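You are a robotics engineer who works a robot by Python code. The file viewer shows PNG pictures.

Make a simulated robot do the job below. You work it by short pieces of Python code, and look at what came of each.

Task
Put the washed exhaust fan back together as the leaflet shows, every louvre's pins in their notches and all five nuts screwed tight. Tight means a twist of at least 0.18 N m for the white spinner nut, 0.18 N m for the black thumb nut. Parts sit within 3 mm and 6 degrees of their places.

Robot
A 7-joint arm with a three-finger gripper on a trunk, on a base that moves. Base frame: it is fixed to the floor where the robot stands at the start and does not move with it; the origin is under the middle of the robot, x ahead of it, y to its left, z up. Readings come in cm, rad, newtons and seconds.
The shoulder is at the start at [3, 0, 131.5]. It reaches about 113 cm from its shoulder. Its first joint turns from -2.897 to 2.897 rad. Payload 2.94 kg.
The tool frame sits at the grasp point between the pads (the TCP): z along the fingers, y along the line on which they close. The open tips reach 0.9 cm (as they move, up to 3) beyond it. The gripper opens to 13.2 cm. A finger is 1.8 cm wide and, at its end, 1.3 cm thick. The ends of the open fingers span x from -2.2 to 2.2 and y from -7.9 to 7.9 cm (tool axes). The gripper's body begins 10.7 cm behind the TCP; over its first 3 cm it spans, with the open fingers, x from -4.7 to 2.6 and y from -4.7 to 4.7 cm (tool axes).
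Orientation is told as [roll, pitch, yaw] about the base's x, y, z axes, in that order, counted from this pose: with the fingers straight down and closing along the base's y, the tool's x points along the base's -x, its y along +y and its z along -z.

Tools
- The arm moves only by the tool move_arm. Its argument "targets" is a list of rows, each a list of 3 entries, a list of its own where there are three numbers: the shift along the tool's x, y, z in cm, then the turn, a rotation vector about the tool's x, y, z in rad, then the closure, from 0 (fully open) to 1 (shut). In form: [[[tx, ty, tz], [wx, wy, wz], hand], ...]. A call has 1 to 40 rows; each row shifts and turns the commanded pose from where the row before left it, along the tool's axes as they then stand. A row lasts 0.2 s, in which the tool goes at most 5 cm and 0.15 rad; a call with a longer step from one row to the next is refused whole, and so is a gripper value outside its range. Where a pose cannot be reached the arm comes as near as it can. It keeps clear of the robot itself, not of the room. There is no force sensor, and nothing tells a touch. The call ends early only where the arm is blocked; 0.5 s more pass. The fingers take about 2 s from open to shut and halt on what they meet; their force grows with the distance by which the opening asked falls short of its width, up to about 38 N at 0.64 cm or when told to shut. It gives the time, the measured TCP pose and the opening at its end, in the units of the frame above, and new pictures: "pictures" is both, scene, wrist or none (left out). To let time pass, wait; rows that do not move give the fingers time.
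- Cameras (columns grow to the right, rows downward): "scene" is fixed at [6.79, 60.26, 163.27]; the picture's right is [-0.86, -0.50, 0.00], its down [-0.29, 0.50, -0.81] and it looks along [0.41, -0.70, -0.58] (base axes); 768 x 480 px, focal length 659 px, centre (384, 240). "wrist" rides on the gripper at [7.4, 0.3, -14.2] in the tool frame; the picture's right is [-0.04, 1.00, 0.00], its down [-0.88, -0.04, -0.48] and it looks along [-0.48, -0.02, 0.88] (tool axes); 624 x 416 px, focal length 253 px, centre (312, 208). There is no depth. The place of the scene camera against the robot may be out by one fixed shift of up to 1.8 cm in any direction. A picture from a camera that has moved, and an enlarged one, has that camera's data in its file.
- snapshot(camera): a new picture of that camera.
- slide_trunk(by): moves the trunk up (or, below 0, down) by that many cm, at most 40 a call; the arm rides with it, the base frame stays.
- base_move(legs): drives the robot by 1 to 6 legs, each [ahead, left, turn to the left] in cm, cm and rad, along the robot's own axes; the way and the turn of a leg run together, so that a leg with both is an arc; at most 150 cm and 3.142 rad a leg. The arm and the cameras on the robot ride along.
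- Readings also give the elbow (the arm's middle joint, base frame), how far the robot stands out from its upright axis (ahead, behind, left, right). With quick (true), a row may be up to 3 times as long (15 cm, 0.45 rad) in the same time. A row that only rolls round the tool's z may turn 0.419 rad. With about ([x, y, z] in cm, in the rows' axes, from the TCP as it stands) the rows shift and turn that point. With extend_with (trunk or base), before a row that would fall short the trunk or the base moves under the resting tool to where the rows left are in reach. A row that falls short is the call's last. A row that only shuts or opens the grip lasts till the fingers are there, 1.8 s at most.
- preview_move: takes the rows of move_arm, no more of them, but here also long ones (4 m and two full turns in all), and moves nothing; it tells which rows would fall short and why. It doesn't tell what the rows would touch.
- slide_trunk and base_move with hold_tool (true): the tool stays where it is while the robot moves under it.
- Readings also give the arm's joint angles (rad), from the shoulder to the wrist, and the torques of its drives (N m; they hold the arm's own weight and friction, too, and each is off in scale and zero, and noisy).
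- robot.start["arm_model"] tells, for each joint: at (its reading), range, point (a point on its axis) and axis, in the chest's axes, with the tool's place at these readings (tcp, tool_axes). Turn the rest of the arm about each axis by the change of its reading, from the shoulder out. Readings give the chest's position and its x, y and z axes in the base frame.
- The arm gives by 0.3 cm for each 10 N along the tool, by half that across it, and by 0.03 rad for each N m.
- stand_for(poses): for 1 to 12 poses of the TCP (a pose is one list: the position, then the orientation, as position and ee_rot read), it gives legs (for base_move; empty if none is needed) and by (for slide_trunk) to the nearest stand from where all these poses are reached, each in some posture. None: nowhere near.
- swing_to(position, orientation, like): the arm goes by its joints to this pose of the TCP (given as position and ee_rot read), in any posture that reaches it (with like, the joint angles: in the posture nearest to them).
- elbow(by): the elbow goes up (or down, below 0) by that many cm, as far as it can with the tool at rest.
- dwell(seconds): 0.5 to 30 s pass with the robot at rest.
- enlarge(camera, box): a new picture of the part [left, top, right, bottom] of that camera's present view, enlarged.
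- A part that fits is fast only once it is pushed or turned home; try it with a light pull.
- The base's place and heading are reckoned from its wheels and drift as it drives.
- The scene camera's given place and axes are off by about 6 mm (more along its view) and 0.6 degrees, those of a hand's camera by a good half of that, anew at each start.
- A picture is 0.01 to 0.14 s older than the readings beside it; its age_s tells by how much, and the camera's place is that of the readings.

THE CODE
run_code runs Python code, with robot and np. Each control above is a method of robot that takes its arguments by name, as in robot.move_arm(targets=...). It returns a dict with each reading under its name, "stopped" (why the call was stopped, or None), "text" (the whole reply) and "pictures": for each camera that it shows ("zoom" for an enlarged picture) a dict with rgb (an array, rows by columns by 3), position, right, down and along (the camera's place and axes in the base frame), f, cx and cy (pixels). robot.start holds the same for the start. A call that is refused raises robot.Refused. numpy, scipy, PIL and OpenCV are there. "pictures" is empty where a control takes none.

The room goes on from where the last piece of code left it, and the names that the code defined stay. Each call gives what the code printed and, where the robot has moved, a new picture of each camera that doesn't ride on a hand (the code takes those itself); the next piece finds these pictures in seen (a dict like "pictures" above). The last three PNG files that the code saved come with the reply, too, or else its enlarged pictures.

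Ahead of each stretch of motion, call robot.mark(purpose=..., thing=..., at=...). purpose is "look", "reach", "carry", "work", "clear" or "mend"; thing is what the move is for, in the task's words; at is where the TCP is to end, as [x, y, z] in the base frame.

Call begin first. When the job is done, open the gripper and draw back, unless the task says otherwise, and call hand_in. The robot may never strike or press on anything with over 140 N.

Request:
begin()

```text
The code runs in /workdir/runs/start0.
time_s: 0.0
position: [7.76, -50.8, 110.95]
ee_rot: [0.003, 0.001, 0.0]
finger_gap: 13.2
joint angles: [1.48, 0.173, 0.543, 1.754, 0.0, 0.67, -1.48]
joint torques: [1.45, -22.52, -20.02, -11.12, -0.01, 0.26, -0.13]
elbow: [4.87, -21.75, 167.57]
trunk travel left (down, up): [-37.9, 16.1]
robot x, y, heading: [-0.07, -0.28, -0.002]
stands out: [27.0, 27.0, 27.0, 59.6]
chest position: [0.1, -0.35, 131.31]
chest axes: [[1.0, 0.0, -0.0009], [0.0, 1.0, 0.0029], [0.0009, -0.0029, 1.0]]
at 0 s; pictures: scene
```

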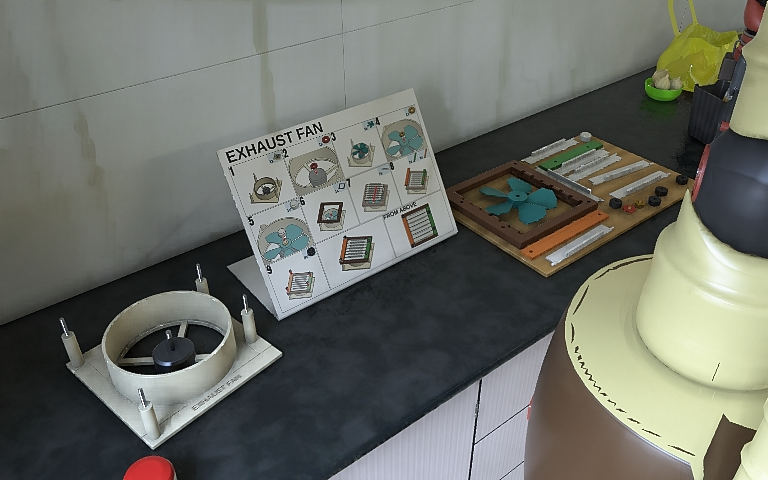

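```python
print(robot.start.keys())
print({k:v for k,v in robot.start.items() if k not in ('pictures','text')})
for k,v in robot.start['pictures'].items(): print(k,{a:b for a,b in v.items() if a!='rgb'})
r=robot.enlarge(camera='scene',box=[210,80,470,325])
print(r['text'])
r=robot.enlarge(camera='scene',box=[440,120,700,285])
r=robot.enlarge(camera='scene',box=[40,250,300,460])
```

```text
dict_keys(['stopped', 'text', 'time_s', 'position', 'ee_rot', 'finger_gap', 'joint angles', 'joint torques', 'elbow', 'trunk travel left (down, up)', 'robot x, y, heading', 'stands out', 'chest position', 'chest axes', 'pictures', 'arm_model'])
{'stopped': None, 'time_s': 0.0, 'position': [7.76, -50.8, 110.95], 'ee_rot': [0.003, 0.001, 0.0], 'finger_gap': 13.2, 'joint angles': [1.48, 0.173, 0.543, 1.754, 0.0, 0.67, -1.48], 'joint torques': [1.45, -22.52, -20.02, -11.12, -0.01, 0.26, -0.13], 'elbow': [4.87, -21.75, 167.57], 'trunk travel left (down, up)': [-37.9, 16.1], 'robot x, y, heading': [-0.07, -0.28, -0.002], 'stands out': [27.0, 27.0, 27.0, 59.6], 'chest position': [0.1, -0.35, 131.31], 'chest axes': [[1.0, 0.0, -0.0009], [0.0, 1.0, 0.0029], [0.0009, -0.0029, 1.0]], 'arm_model': {'at': [1.47952, 0.17331, 0.54227, 1.75475, -0.00035, 0.66933, -1.47917], 'range': [[-2.86234, 2.86234], [-1.46608, 2.05949], [-0.45379, 1.65806], [0.03491, 2.56563], [-2.86234, 2.86234], [-2.00713, 2.00713], [-3.00197, 3.00197]], 'point': [[2.9, 0.32, -17.69], [2.89, 0.38, 0.11], [3.22, -3.4, 22.14], [4.83, -21.1, 36.34], [5.88, -32.54, 28.62], [7.49, -49.99, 6.69], [7.5, -50.02, -0.31]], 'axis': [[0.0009, -0.0029, -1.0], [0.9958, 0.0912, 0.0006], [0.9958, 0.0912, 0.0006], [0.9958, 0.0912, 0.0006], [0.0574, -0.6216, -0.7813], [0.9958, 0.0914, 0.0004], [0.0008, -0.0047, -1.0]], 'slides': [False, False,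 False, False, False, False, False], 'tcp': [7.52, -50.11, -20.11], 'tool_axes': [[-1.0, 0.0, -0.0008], [0.0, 1.0, -0.0047], [0.0008, -0.0047, -1.0]]}}
scene {'position': array([  6.79,  60.26, 163.27]), 'right': array([-0.8645, -0.5026,  0.    ]), 'down': array([-0.2915,  0.5014, -0.8147]), 'along': array([ 0.4095, -0.7043, -0.5799]), 'f': 659.4, 'cx': 384.0, 'cy': 240.0, 'age_s': 0.118}
wrist {'position': array([  0.29, -50.47, 125.06]), 'right': array([ 4.260e-02,  9.991e-01, -3.000e-04]), 'down': array([ 0.8793, -0.0373,  0.4748]), 'along': array([ 0.4744, -0.0205, -0.8801]), 'f': 253.2, 'cx': 312.0, 'cy': 208.0, 'age_s': 0.039}
1.96 times; it has an f, cx and cy of its own
at 0 s; pictures: 002_zoom.png, 003_zoom.png, 004_zoom.png
```

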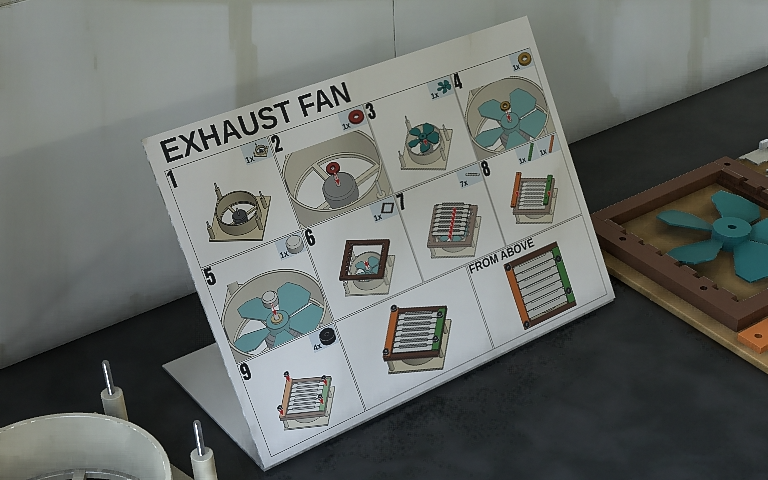

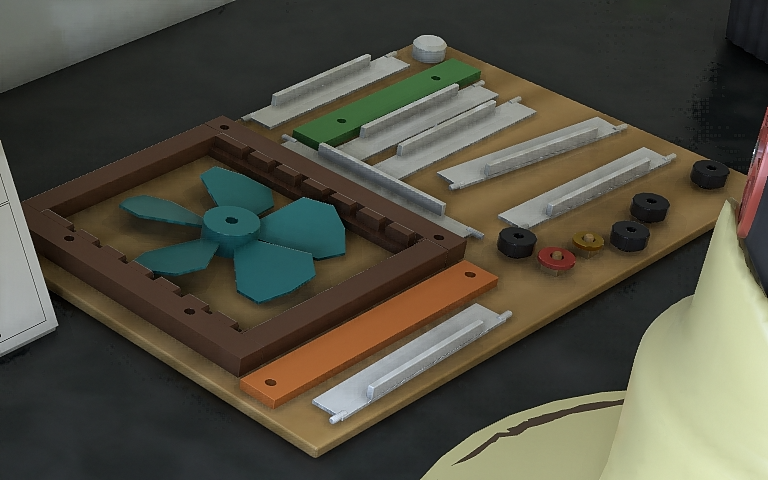

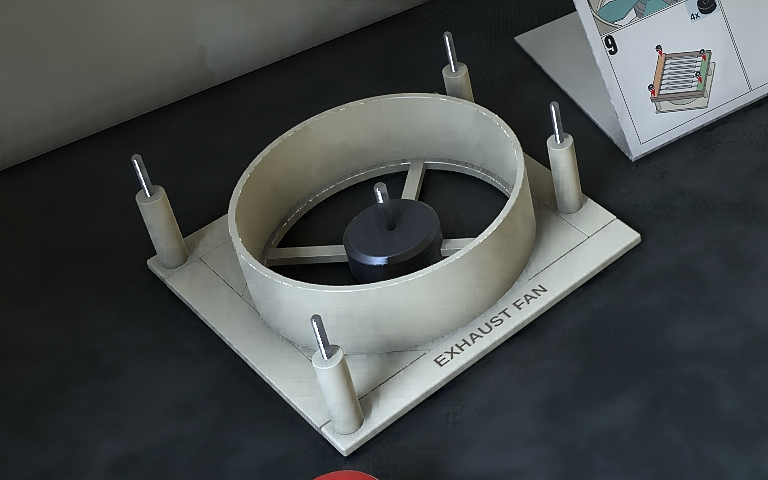

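```python
r=robot.enlarge(camera='scene',box=[225,135,353,215])
r=robot.enlarge(camera='scene',box=[315,100,443,180])
r=robot.enlarge(camera='scene',box=[240,190,368,270])
```

```text
at 0 s; pictures: 005_zoom.png, 006_zoom.png, 007_zoom.png
```

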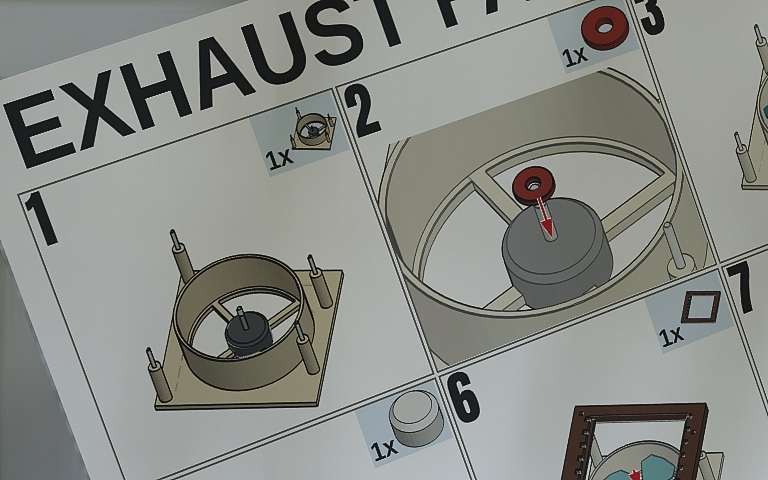

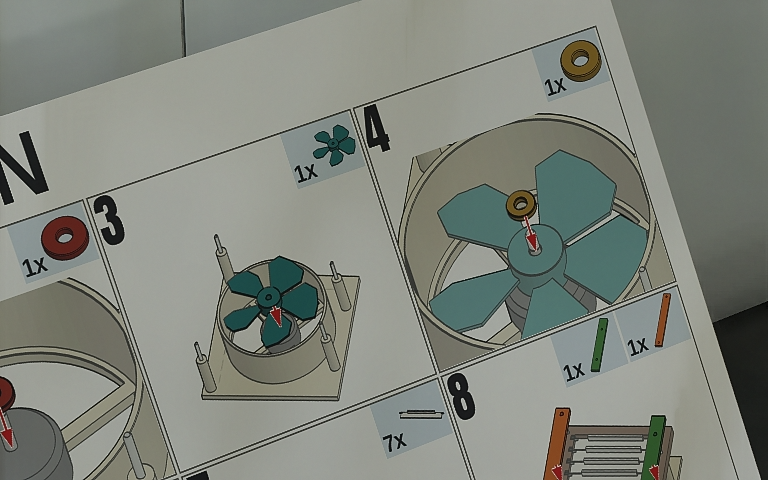

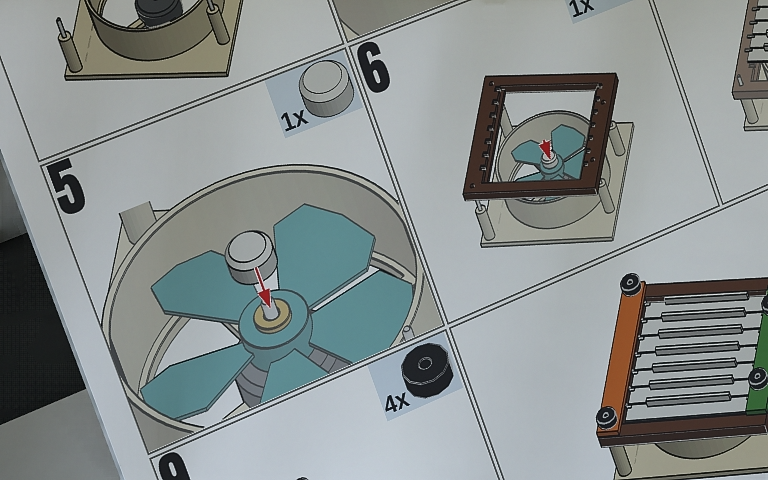

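```python
r=robot.enlarge(camera='scene',box=[335,150,463,230])
r=robot.enlarge(camera='scene',box=[335,195,463,275])
r=robot.enlarge(camera='scene',box=[260,230,388,310])
```

```text
at 0 s; pictures: 008_zoom.png, 009_zoom.png, 010_zoom.png
```

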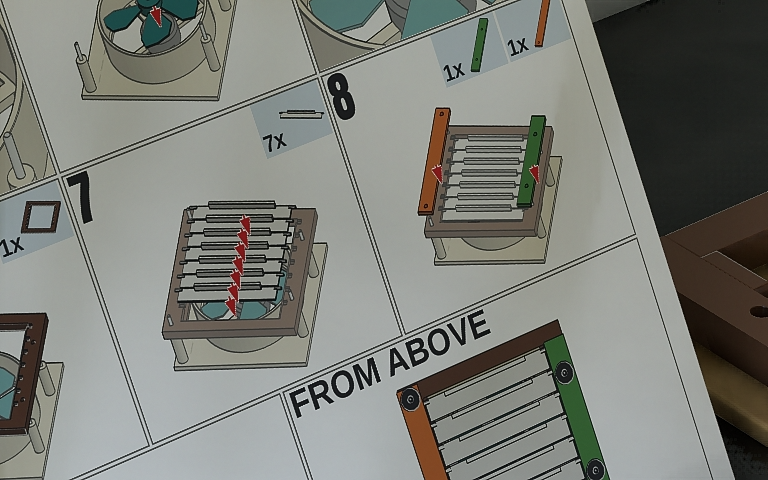

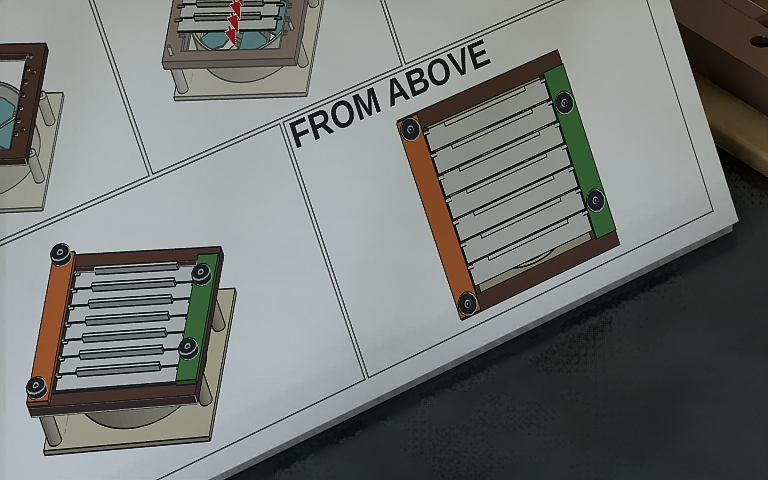

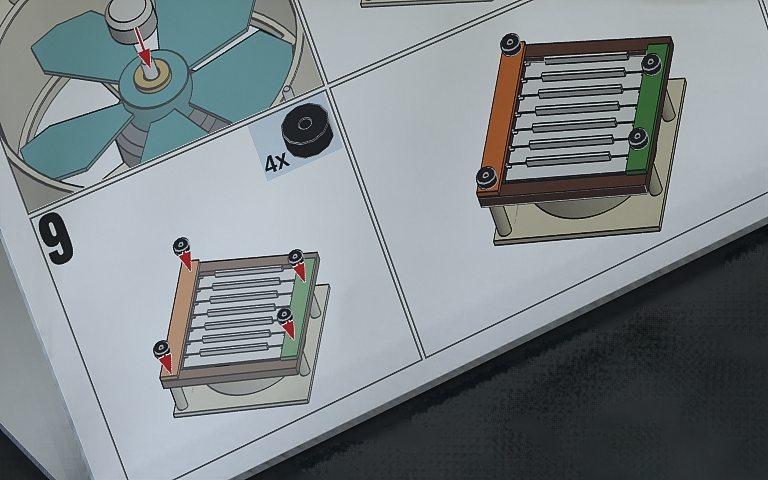

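```python
r=robot.snapshot(camera='wrist')
from PIL import Image
Image.fromarray(r['pictures']['wrist']['rgb']).resize((1248,832),Image.LANCZOS).save('w.png')
print(r['text'])
S=robot.start['pictures']['scene']
def ray(P,u,v):
    d=np.array(P['along'])+np.array(P['right'])*(u-P['cx'])/P['f']+np.array(P['down'])*(v-P['cy'])/P['f']
    return np.array(P['position'],float),d/np.linalg.norm(d)
def atz(P,u,v,z):
    o,d=ray(P,u,v); return o+d*(z-o[2])/d[2]
def proj(P,X):
    X=np.array(X,float)-np.array(P['position']); z=X@np.array(P['along'])
    return np.stack([P['cx']+P['f']*(X@np.array(P['right']))/z,P['cy']+P['f']*(X@np.array(P['down']))/z],-1)
for z in (80,85,90):
    print(z,[atz(S,*p,z).round(1).tolist() for p in [(66,365),(153,449),(283,353),(547,277),(690,182),(590,135),(480,378),(335,474)]])
```

```text
taken
80 [[94.2, 18.7, 80.0], [68.4, 23.6, 80.0], [63.7, -2.4, 80.0], [30.7, -46.3, 80.0], [12.4, -100.6, 80.0], [41.2, -113.8, 80.0], [31.5, -14.4, 80.0], [42.3, 13.4, 80.0]]
85 [[89.0, 21.2, 85.0], [64.7, 25.8, 85.0], [60.3, 1.4, 85.0], [29.2, -39.9, 85.0], [12.0, -90.9, 85.0], [39.1, -103.4, 85.0], [30.0, -9.9, 85.0], [40.1, 16.2, 85.0]]
90 [[83.7, 23.7, 90.0], [61.0, 28.0, 90.0], [56.9, 5.1, 90.0], [27.8, -33.5, 90.0], [11.7, -81.3, 90.0], [37.0, -92.9, 90.0], [28.5, -5.4, 90.0], [38.0, 19.0, 90.0]]
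at 0 s; pictures: w.png
```

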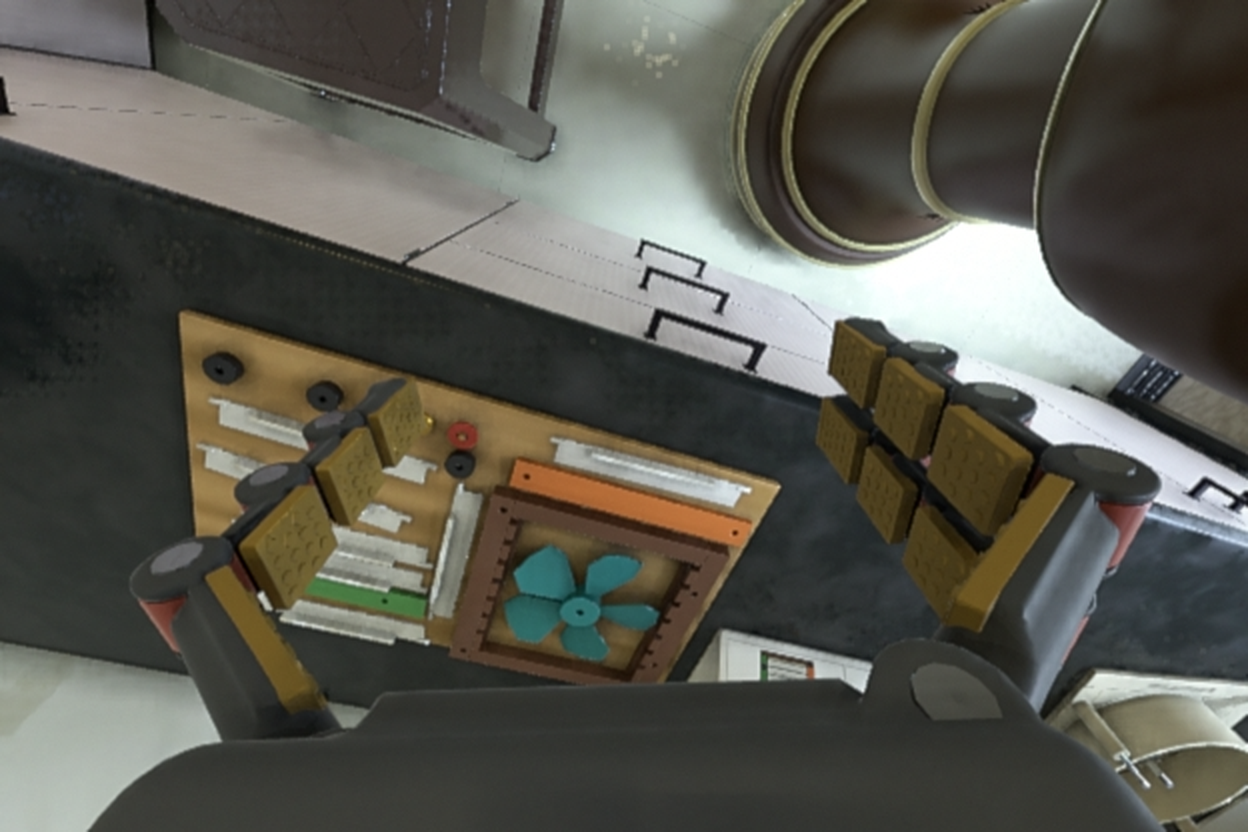

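```python
Z={}
def zoom(cam,box,name=None):
    r=robot.enlarge(camera=cam,box=[float(b) for b in box]); p=r['pictures']['zoom']
    if name: Z[name]=p
    return p
p=zoom('wrist',[80,140,260,260],'w0a'); print({a:b for a,b in p.items() if a!='rgb'},p['rgb'].shape)
p=zoom('wrist',[210,210,405,340],'w0b'); print({a:b for a,b in p.items() if a!='rgb'},p['rgb'].shape)
p=zoom('wrist',[110,230,245,320],'w0c')
```

```text
{'position': array([  0.29, -50.47, 125.06]), 'right': array([ 4.260e-02,  9.991e-01, -3.000e-04]), 'down': array([ 0.8793, -0.0373,  0.4748]), 'along': array([ 0.4744, -0.0205, -0.8801]), 'f': 877.9, 'cx': 804.3, 'cy': 235.7, 'age_s': 0.039} (416, 624, 3)
{'position': array([  0.29, -50.47, 125.06]), 'right': array([ 4.260e-02,  9.991e-01, -3.000e-04]), 'down': array([ 0.8793, -0.0373,  0.4748]), 'along': array([ 0.4744, -0.0205, -0.8801]), 'f': 810.3, 'cx': 326.4, 'cy': -6.4, 'age_s': 0.039} (416, 624, 3)
at 0 s; pictures: 012_zoom.png, 013_zoom.png, 014_zoom.png
```

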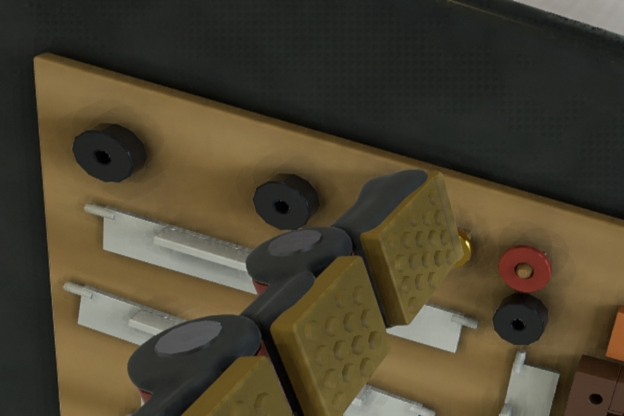

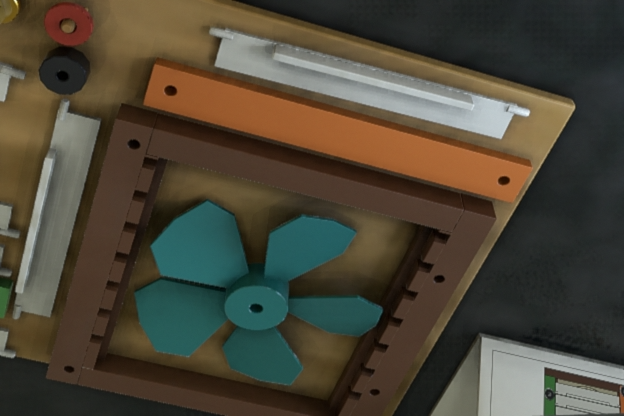

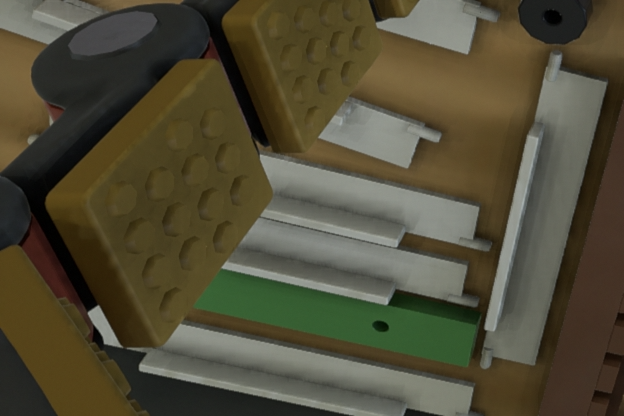

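```python
import time, cv2
def mosaic(cam,box,k=6):
    # returns camera dict of box at k times
    W,H=(768,480) if cam=='scene' else (624,416)
    bw,bh=W/k,H/k
    l,t,r_,b=box
    nx=int(np.ceil((r_-l)/bw-1e-6)); ny=int(np.ceil((b-t)/bh-1e-6))
    l=min(l,W-nx*bw); t=min(t,H-ny*bh); l=max(l,0); t=max(t,0)
    out=np.zeros((ny*H,nx*W,3),np.uint8); P=None
    for j in range(ny):
        for i in range(nx):
            p=zoom(cam,[l+i*bw,t+j*bh,min(W,l+(i+1)*bw),min(H,t+(j+1)*bh)])
            if P is None:
                P={a:b for a,b in p.items() if a!='rgb'}; out[:H,:W]=p['rgb']
            else:
                dx=P['cx']-p['cx']-i*W; dy=P['cy']-p['cy']-j*H
                im=p['rgb']
                if abs(dx)>0.3 or abs(dy)>0.3 or abs(p['f']-P['f'])>0.5:
                    s=P['f']/p['f']
                    M=np.array([[s,0,P['cx']-i*W-s*p['cx']],[0,s,P['cy']-j*H-s*p['cy']]])
                    im=cv2.warpAffine(im,M,(W,H),borderMode=cv2.BORDER_REPLICATE)
                out[j*H:(j+1)*H,i*W:(i+1)*W]=im
    P['rgb']=out
    return P
def crop(P,box,s=1):
    l,t,r_,b=[int(round(x)) for x in box]
    H,W=P['rgb'].shape[:2]
    l=max(l,0);t=max(t,0);r_=min(r_,W);b=min(b,H)
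    Q=dict(P); im=P['rgb'][t:b,l:r_]
    if s!=1: im=cv2.resize(im,None,fx=s,fy=s,interpolation=cv2.INTER_CUBIC if s>1 else cv2.INTER_AREA)
    Q['rgb']=im; Q['f']=P['f']*s; Q['cx']=(P['cx']-l)*s; Q['cy']=(P['cy']-t)*s
    return Q
def save(P,name,gamma=1):
    im=P['rgb'] if isinstance(P,dict) else P
    if gamma!=1: im=(255*(im/255.)**gamma).astype(np.uint8)
    Image.fromarray(im).save(name)
t=time.time()
ST=mosaic('scene',[440,120,696,280]); print(time.time()-t, {a:b for a,b in ST.items() if a!='rgb'})
SH=mosaic('scene',[50,255,306,455]); print({a:b for a,b in SH.items() if a!='rgb'})
save(ST,'st.png',0.8); save(SH,'sh.png',0.8)
```

```text
3.224496841430664 {'position': array([  6.79,  60.26, 163.27]), 'right': array([-0.8645, -0.5026,  0.    ]), 'down': array([-0.2915,  0.5014, -0.8147]), 'along': array([ 0.4095, -0.7043, -0.5799]), 'f': 3956.4, 'cx': -336.0, 'cy': 720.0, 'age_s': 0.118}
{'position': array([  6.79,  60.26, 163.27]), 'right': array([-0.8645, -0.5026,  0.    ]), 'down': array([-0.2915,  0.5014, -0.8147]), 'along': array([ 0.4095, -0.7043, -0.5799]), 'f': 3956.4, 'cx': 2004.0, 'cy': 0.0, 'age_s': 0.118}
at 0 s; pictures: st.png, sh.png
```

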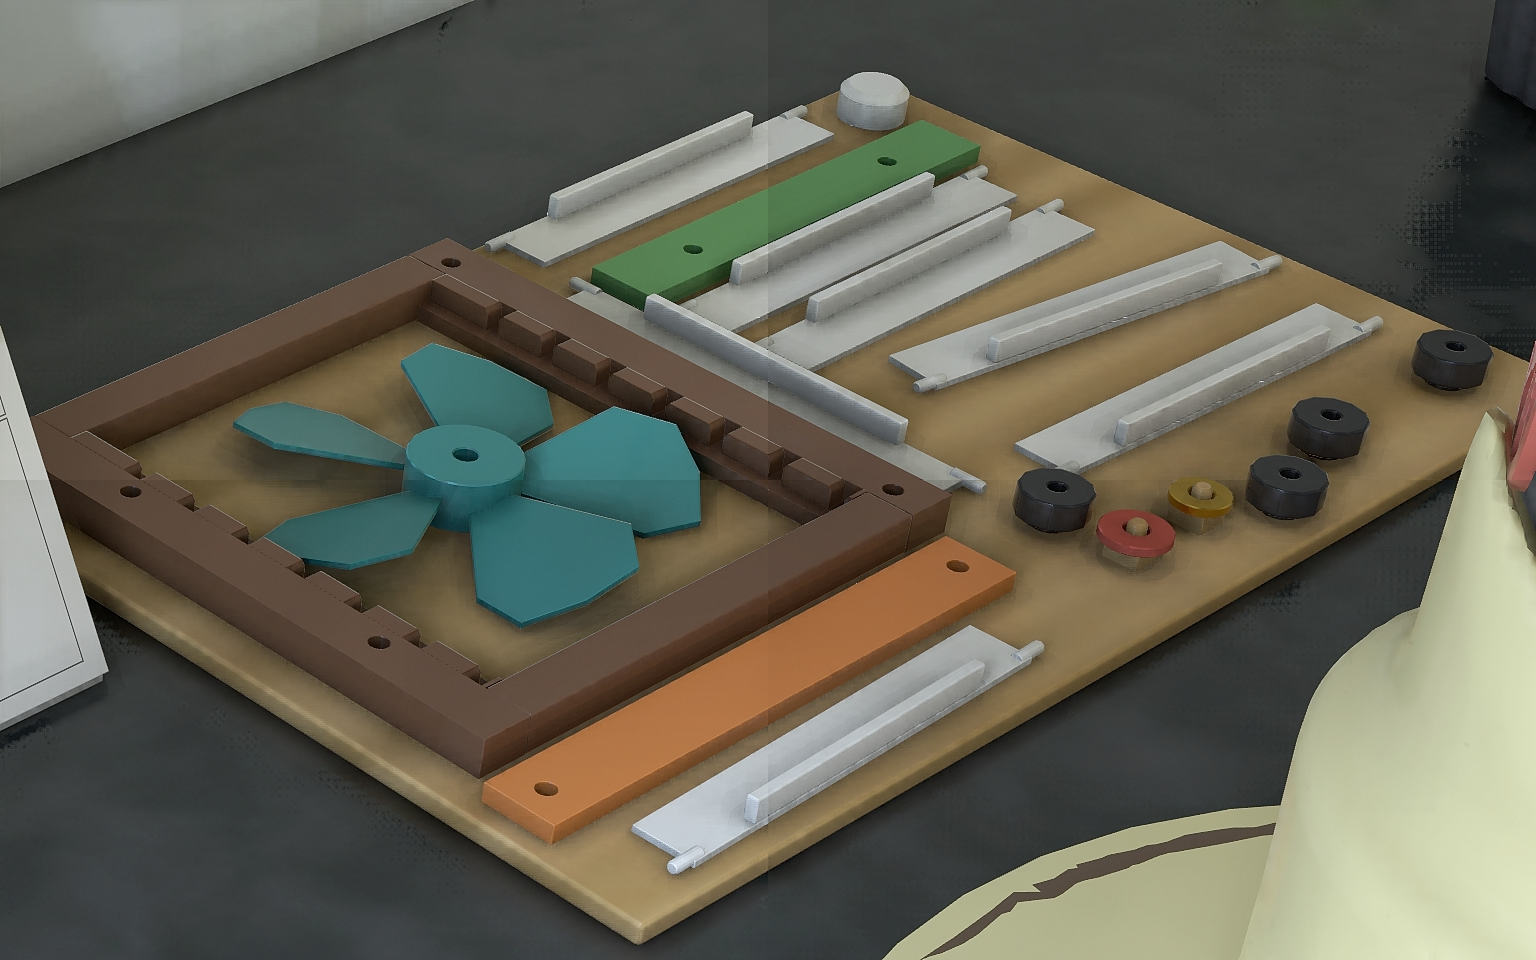

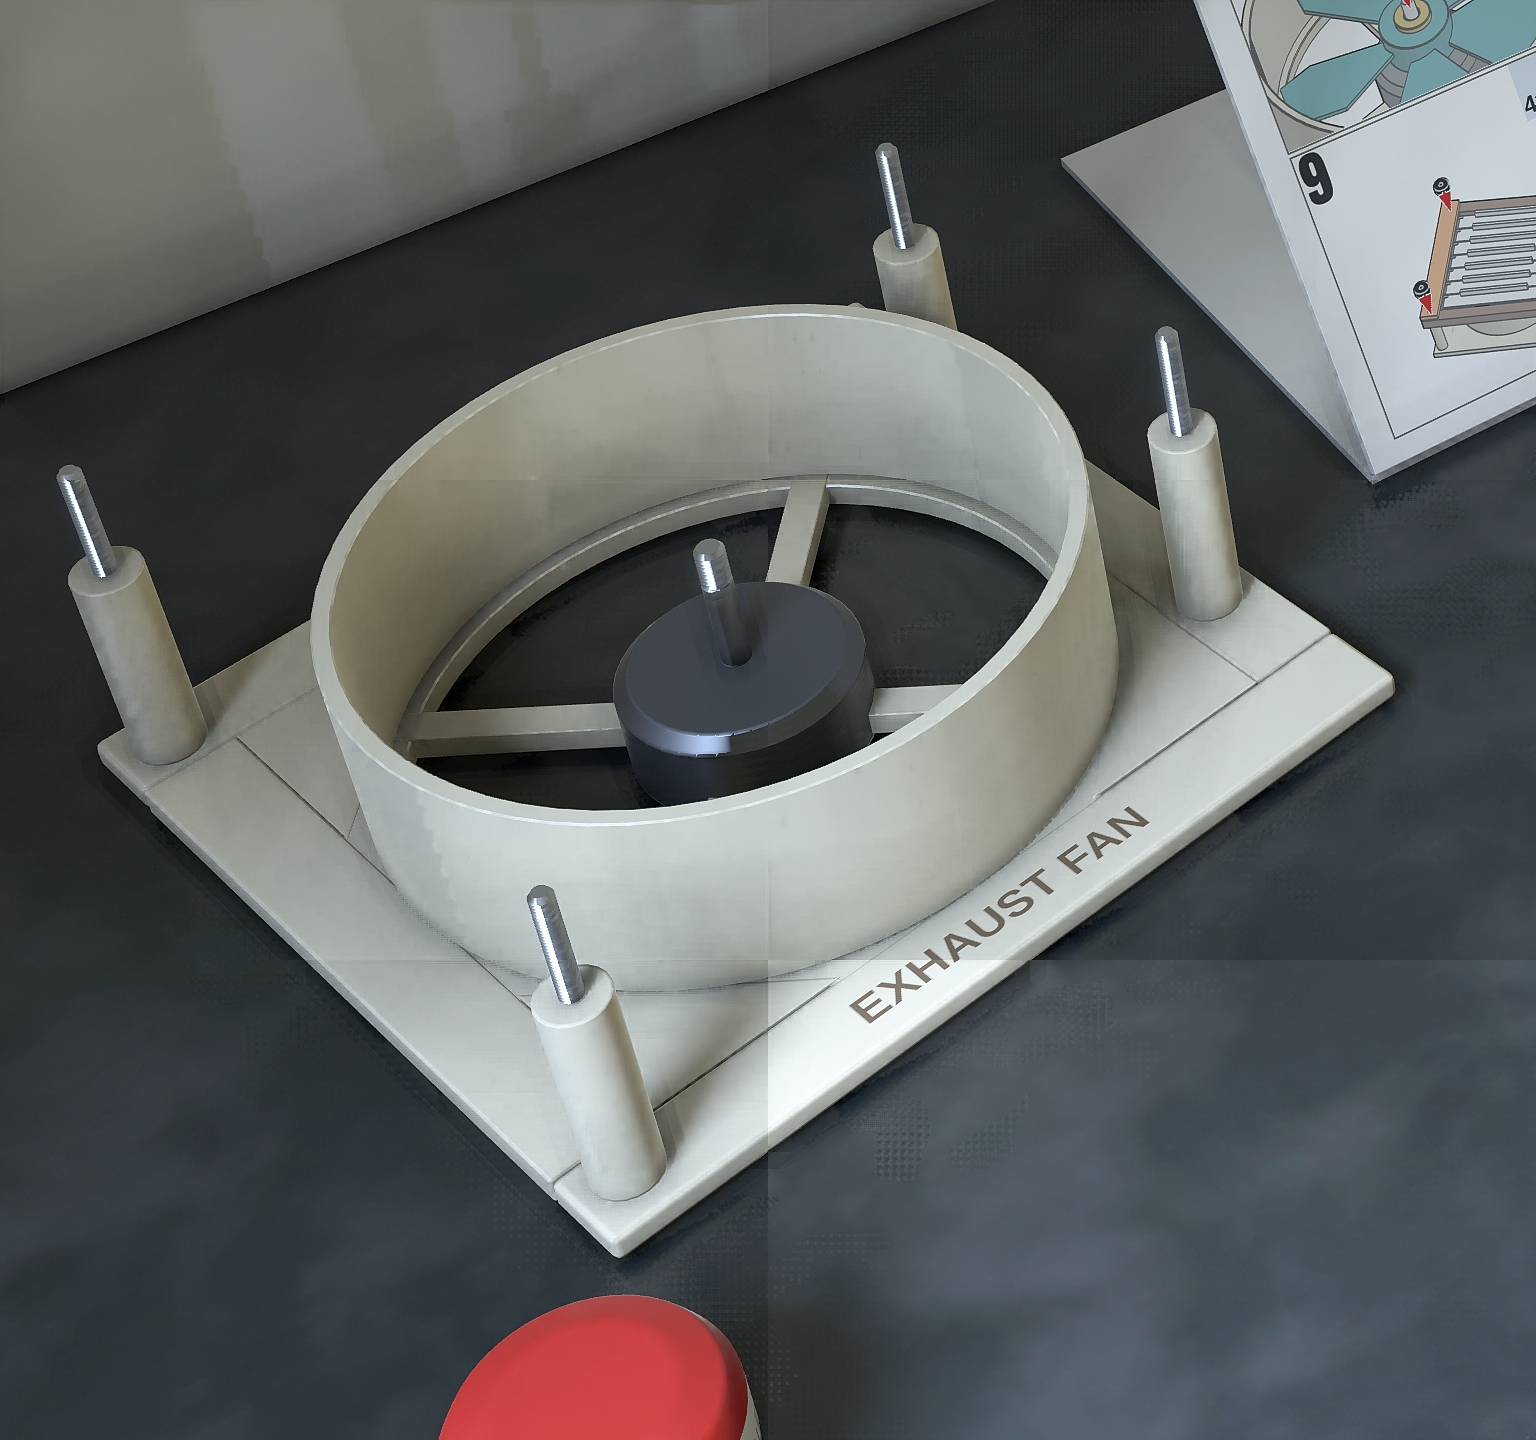

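```python
W0=mosaic('wrist',[0,0,624,416])
save(crop(W0,[500,880,1700,2000]),'a.png',0.8); save(crop(W0,[1300,1250,2400,2100]),'b.png',0.8); save(crop(W0,[3000,1900,3744,2496]),'c.png',0.8)
```

```text
at 0 s; pictures: a.png, b.png, c.png
```

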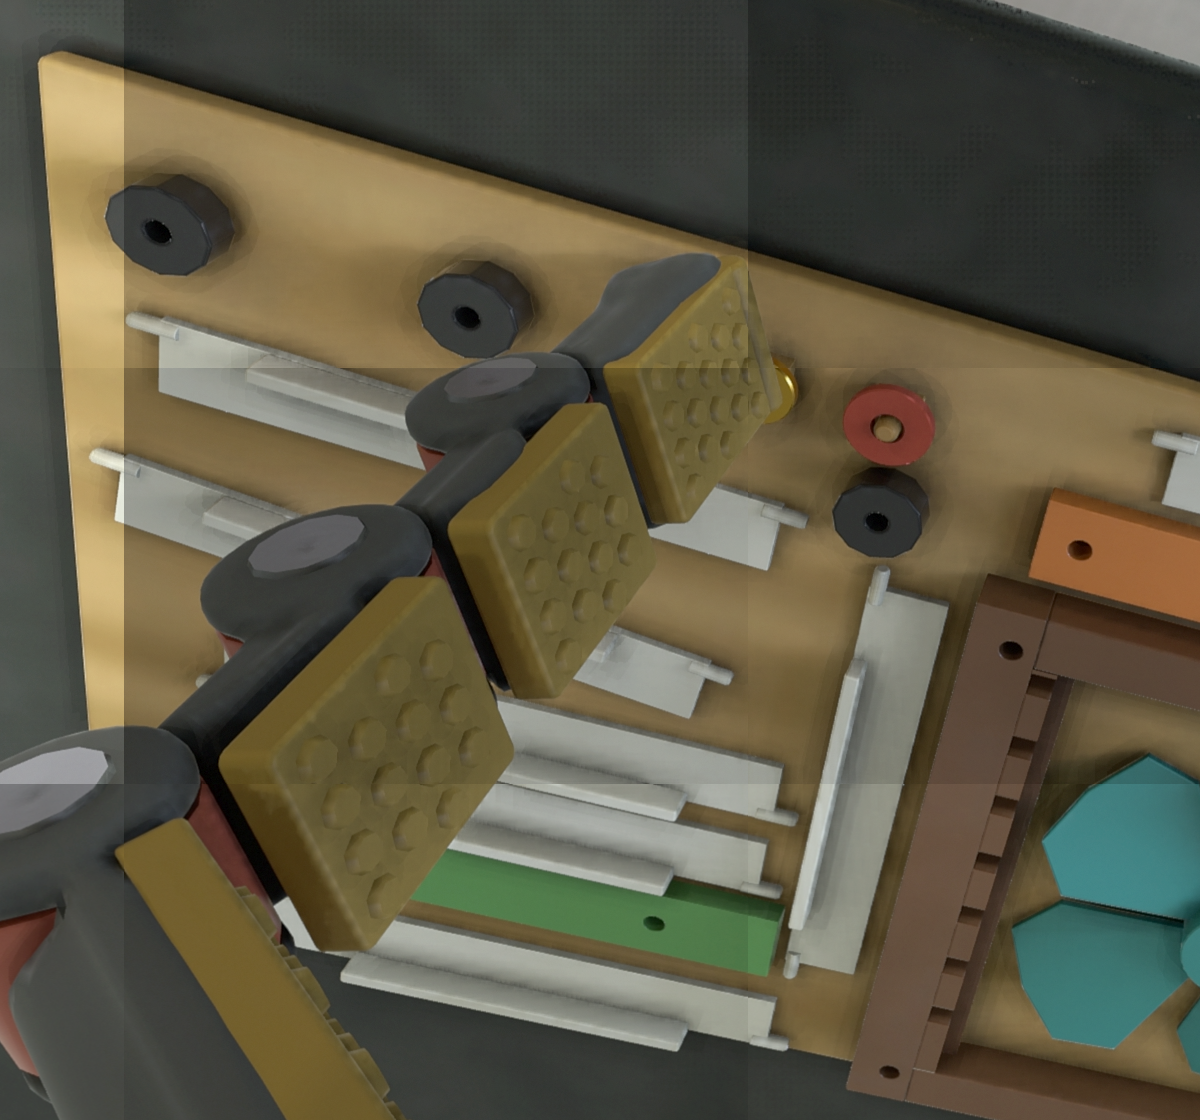

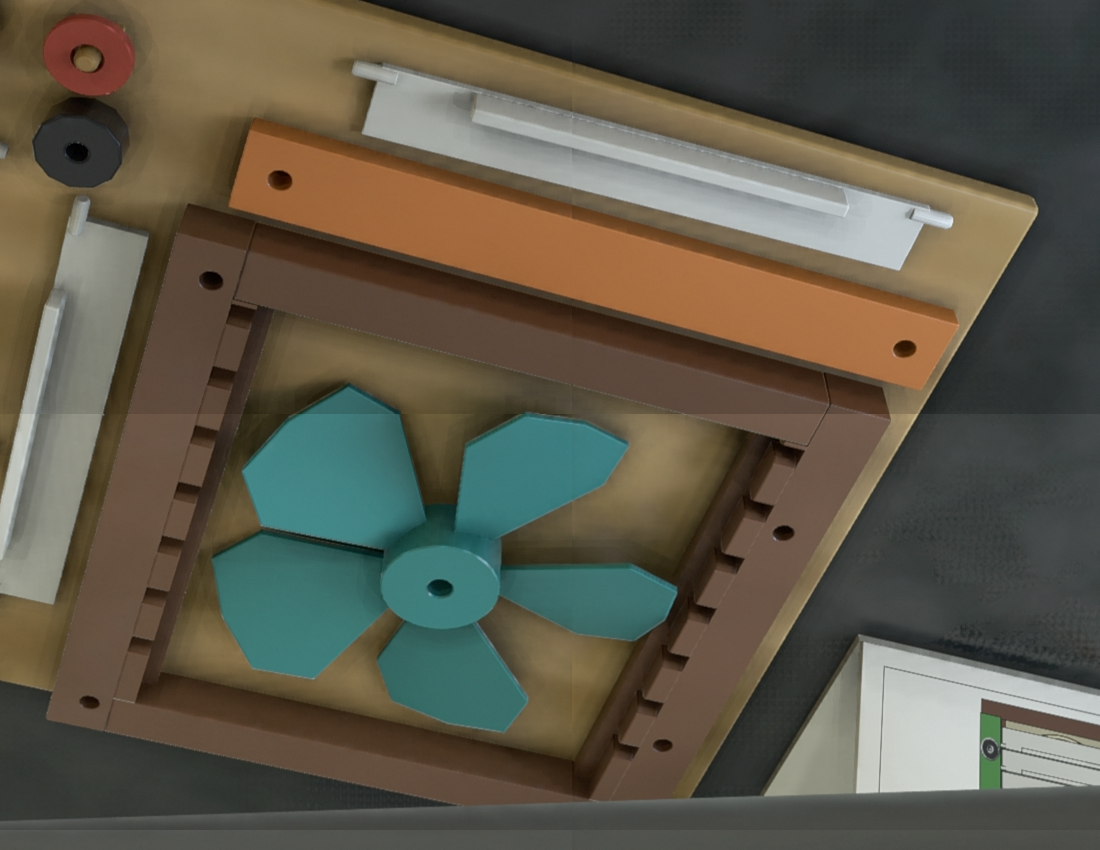

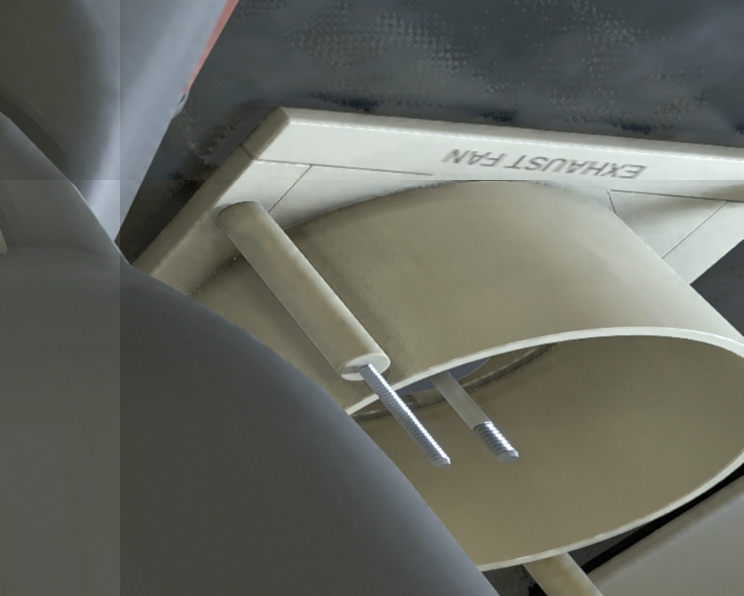

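```python
def tri(obs):
    A=np.zeros((3,3));b=np.zeros(3);R=[]
    for P,u,v in obs:
        o,d=ray(P,u,v); M=np.eye(3)-np.outer(d,d); A+=M;b+=M@o;R.append((o,M))
    X=np.linalg.solve(A,b); return X,[M@(X-o) for o,M in R]
a=lambda u,v:(W0,u+500,v+880); b=lambda u,v:(W0,u+1300,v+1250); c=lambda u,v:(W0,u+3000,v+1900)
pairs={'nutA':((ST,1456,346),a(157,231)),'nutB':((ST,1330,414),a(467,317)),'nutD':((ST,1056,487),a(877,521)),
'redpeg':((ST,1137,524),a(887,429)),'or1':((ST,957,566),b(280,180)),'or2':((ST,545,789),b(904,348)),
'fh1':((ST,892,489),b(211,280)),'fh2':((ST,451,262),b(89,702)),'fh3':((ST,378,642),b(783,533)),'fh4':((ST,130,491),b(662,745)),
'hub':((ST,465,454),b(439,587)),'gr1':((ST,692,249),a(654,923)),'traycorner':((ST,638,931),b(1035,210)),
'shaft':((SH,709,545),c(510,457)),'stud3':((SH,1166,332),c(443,464)),'hcorner':((SH,1392,678),c(290,121))}
T0={}
for k,o in pairs.items():
    X,e=tri(o); T0[k]=X; print(k,X.round(2),e[0].round(2))
```

```text
nutA [ 13.43 -80.38  91.14] [ 0.11 -0.03  0.07]
nutB [ 16.4  -74.1   90.56] [ 0.04 -0.01  0.02]
nutD [ 23.62 -65.31  89.86] [-0.07  0.02 -0.05]
redpeg [ 20.65 -64.45  89.81] [-0.03  0.01 -0.02]
or1 [ 25.46 -60.02  88.96] [-0.07  0.02 -0.05]
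or2 [ 33.34 -41.46  88.26] [-0.16  0.05 -0.13]
fh1 [ 28.48 -62.36  89.75] [-0.12  0.05 -0.11]
fh2 [ 47.56 -69.86  89.6 ] [-0.2   0.12 -0.33]
fh3 [ 40.58 -45.22  89.1 ] [-0.21  0.09 -0.22]
fh4 [ 51.53 -49.45  89.11] [-0.24  0.12 -0.33]
hub [ 42.03 -56.84  89.71] [-0.22  0.1  -0.27]
gr1 [ 40.21 -76.52  89.12] [-0.18  0.1  -0.27]
traycorner [ 28.81 -37.49  87.16] [-0.08  0.02 -0.05]
shaft [72.39 12.81 92.67] [-0.43  0.2  -0.54]
stud3 [64.65  3.48 96.33] [-0.38  0.18 -0.49]
hcorner [58.6   3.24 86.88] [-0.34  0.13 -0.33]
at 0 s; pictures: none, as the robot has not moved
```

```python
save(crop(SH,[660,510,790,690],6),'a.png',0.9)
save(crop(W0,[3330,2230,3560,2400],5),'b.png',0.9)
SL=mosaic('scene',[330,190,458,270])
save(crop(SL,[380,50,700,380],3.5),'c.png',0.9)
```

```text
at 0 s; pictures: a.png, b.png, c.png
```

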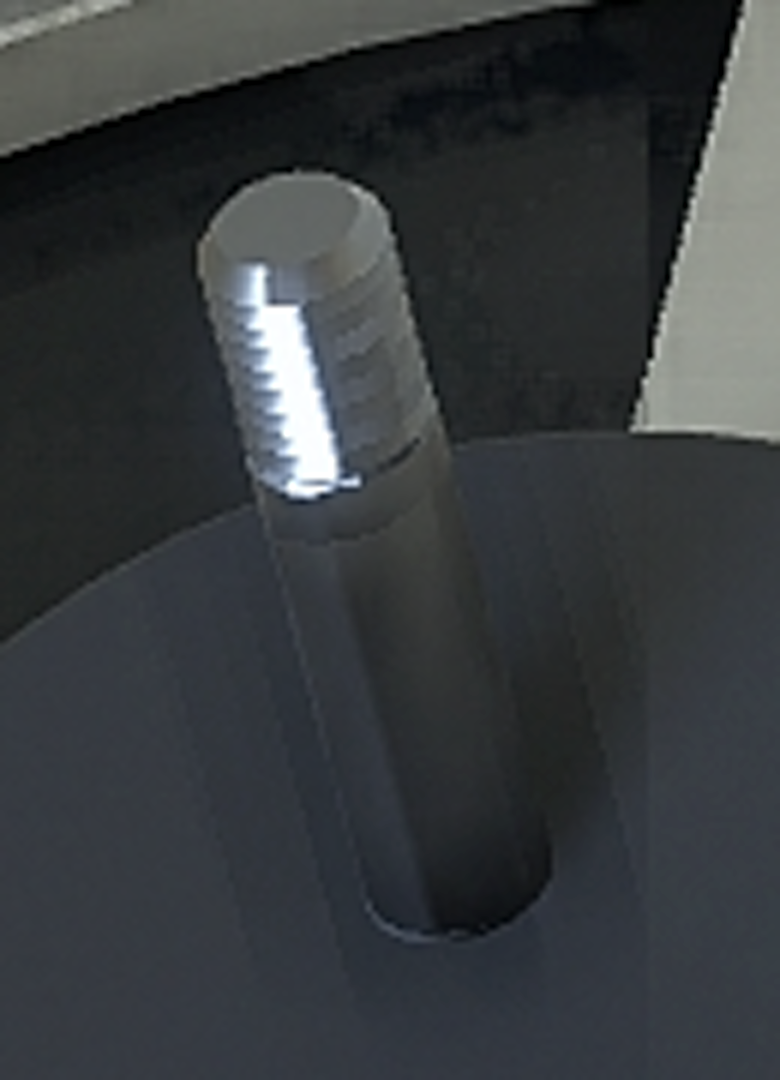

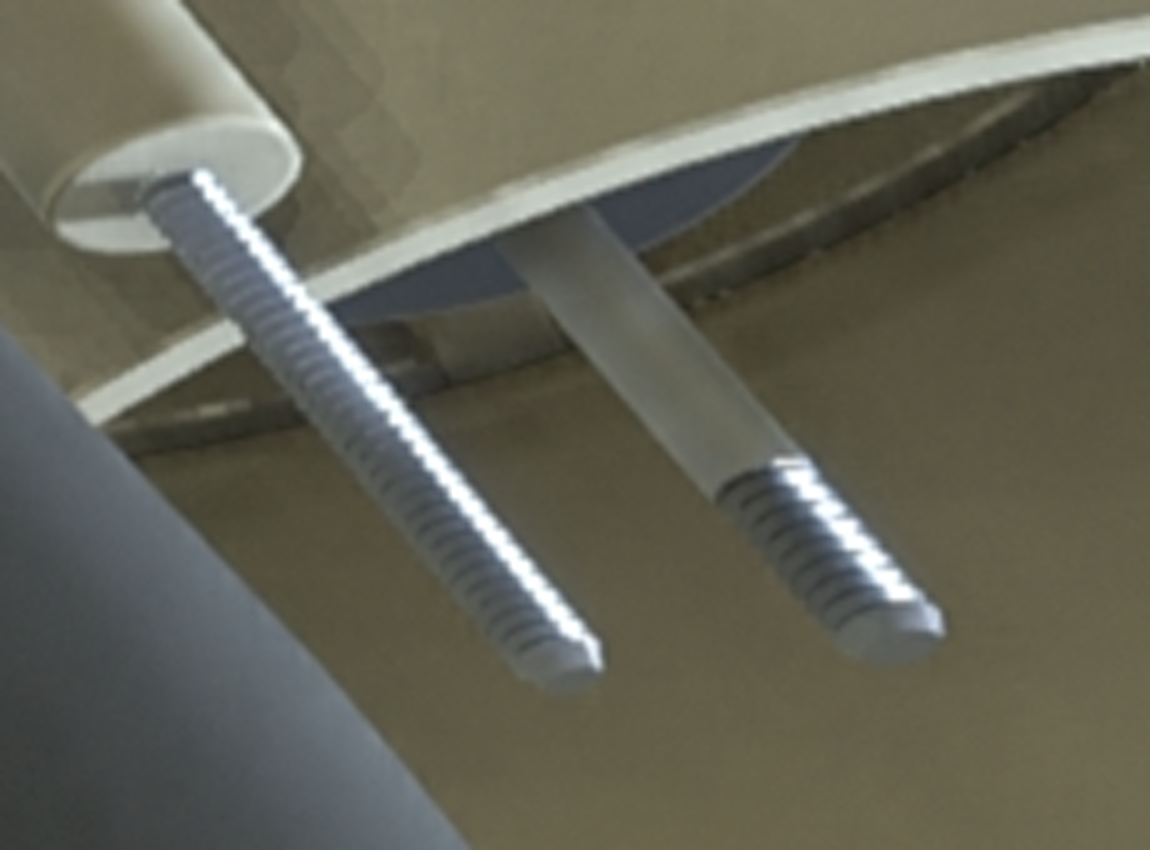

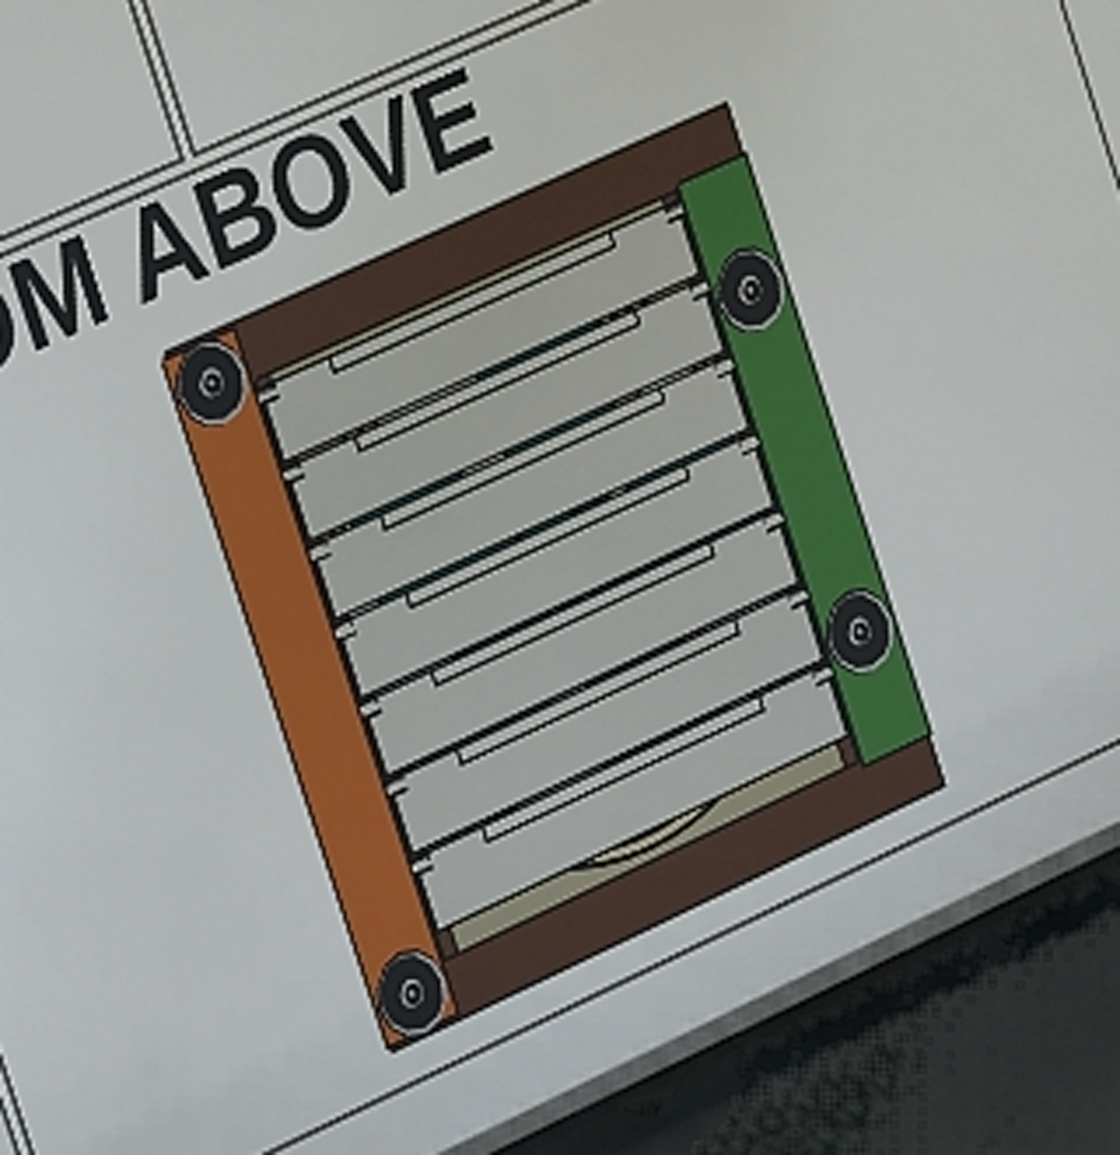

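```python
from scipy.optimize import least_squares
from scipy.spatial.transform import Rotation as Ro
def camR(P):
    M=np.array([P['right'],P['down'],P['along']],float).T
    U,_,Vt=np.linalg.svd(M); return U@Vt
def corr(P,x):
    R=camR(P); Q=dict(P); R2=R@Ro.from_rotvec(x[3:6]).as_matrix()
    Q['position']=np.array(P['position'])+R@x[:3]; Q['right'],Q['down'],Q['along']=R2.T; return Q
names=list(pairs)
extra={'studFL':(SH,69,472),'studNL':(SH,540,892),'studFR':(SH,887,149)}
def res(x):
    r=[x[:3]/1.0,x[3:6]/0.006,x[6:9]/0.2,x[9:12]/0.004]
    X=dict(zip(names,x[12:].reshape(-1,3)))
    for k,(o1,o2) in pairs.items():
        r.append((proj(corr(o1[0],x[:6]),X[k])-o1[1:])/1.5); r.append((proj(corr(o2[0],x[6:12]),X[k])-o2[1:])/1.5)
    for g in (['nutA','nutB','nutD'],['or1','or2','gr1'],['fh1','fh2','fh3','fh4']):
        z=np.array([X[k][2] for k in g]); r.append((z-z.mean())/0.03)
    return np.concatenate(r)
x0=np.concatenate([np.zeros(12)]+[T0[k] for k in names])
s=least_squares(res,x0); x=s.x; print(s.cost,x[:12].round(4))
X=dict(zip(names,x[12:].reshape(-1,3)))
for k in X: print(k,X[k].round(2))
STc=corr(ST,x[:6]); SHc=corr(SH,x[:6]); Sc=corr(S,x[:6]); W0c=corr(W0,x[6:12])
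for k,(P,u,v) in extra.items(): X[k]=atz(SHc,u,v,X['stud3'][2]); print(k,X[k].round(2))
d=lambda a,b:np.linalg.norm((X[a]-X[b])[:2]).round(2)
print(d('fh1','fh2'),d('or1','or2'),d('studFL','studNL'),'|',d('fh3','fh4'),d('stud3','studFR'),'|',d('fh1','fh3'),d('fh2','fh4'),d('studFL','studFR'),d('studNL','stud3'))
zt=X['traycorner'][2]
print('spinner',atz(STc,873,88,zt+1.8).round(1),'edge',[atz(Sc,*p,zt-0.8).round(1) for p in [(480,375),(330,474),(555,328)]])
print('wall',[atz(Sc,*p,zt-0.8).round(1) for p in [(0,325),(230,234),(440,151),(660,68)]])
```

```text
6.02976537329153 [-3.701e-01  1.437e+00  5.926e-01 -2.000e-04 -7.200e-03 -2.000e-03
 -1.980e-02  2.440e-02 -5.560e-02  1.400e-03  3.200e-03  5.000e-03]
nutA [ 14.84 -83.58  87.35]
nutB [ 17.8  -76.15  87.34]
nutD [ 25.07 -66.2   87.33]
redpeg [ 22.02 -65.34  87.2 ]
or1 [ 26.87 -60.49  86.63]
or2 [ 34.56 -40.93  86.63]
fh1 [ 29.99 -62.94  87.45]
fh2 [ 49.48 -70.62  87.46]
fh3 [ 41.96 -44.86  87.45]
fh4 [ 53.1  -49.26  87.46]
hub [ 43.64 -56.97  87.81]
gr1 [ 42.18 -77.85  86.63]
traycorner [ 29.91 -36.81  85.57]
shaft [73.18 13.85 92.  ]
stud3 [65.46  4.52 95.62]
hcorner [59.38  4.36 86.11]
studFL [85.37 22.39 95.62]
studNL [64.86 26.11 95.62]
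studFR [77.15  2.41 95.62]
20.95 21.01 20.84 | 11.98 11.87 | 21.68 21.66 21.6 21.6
spinner [ 39.8 -93.7  87.4] edge [array([30.7, -8.5, 84.8]), array([40.8, 18.1, 84.8]), array([ 24. , -24.7,  84.8])]
wall [array([105.9,  22.5,  84.8]), array([ 90.3, -18.1,  84.8]), array([ 69.5, -72. ,  84.8]), array([  34.4, -157.3,   84.8])]
at 0 s; pictures: none, as the robot has not moved
```

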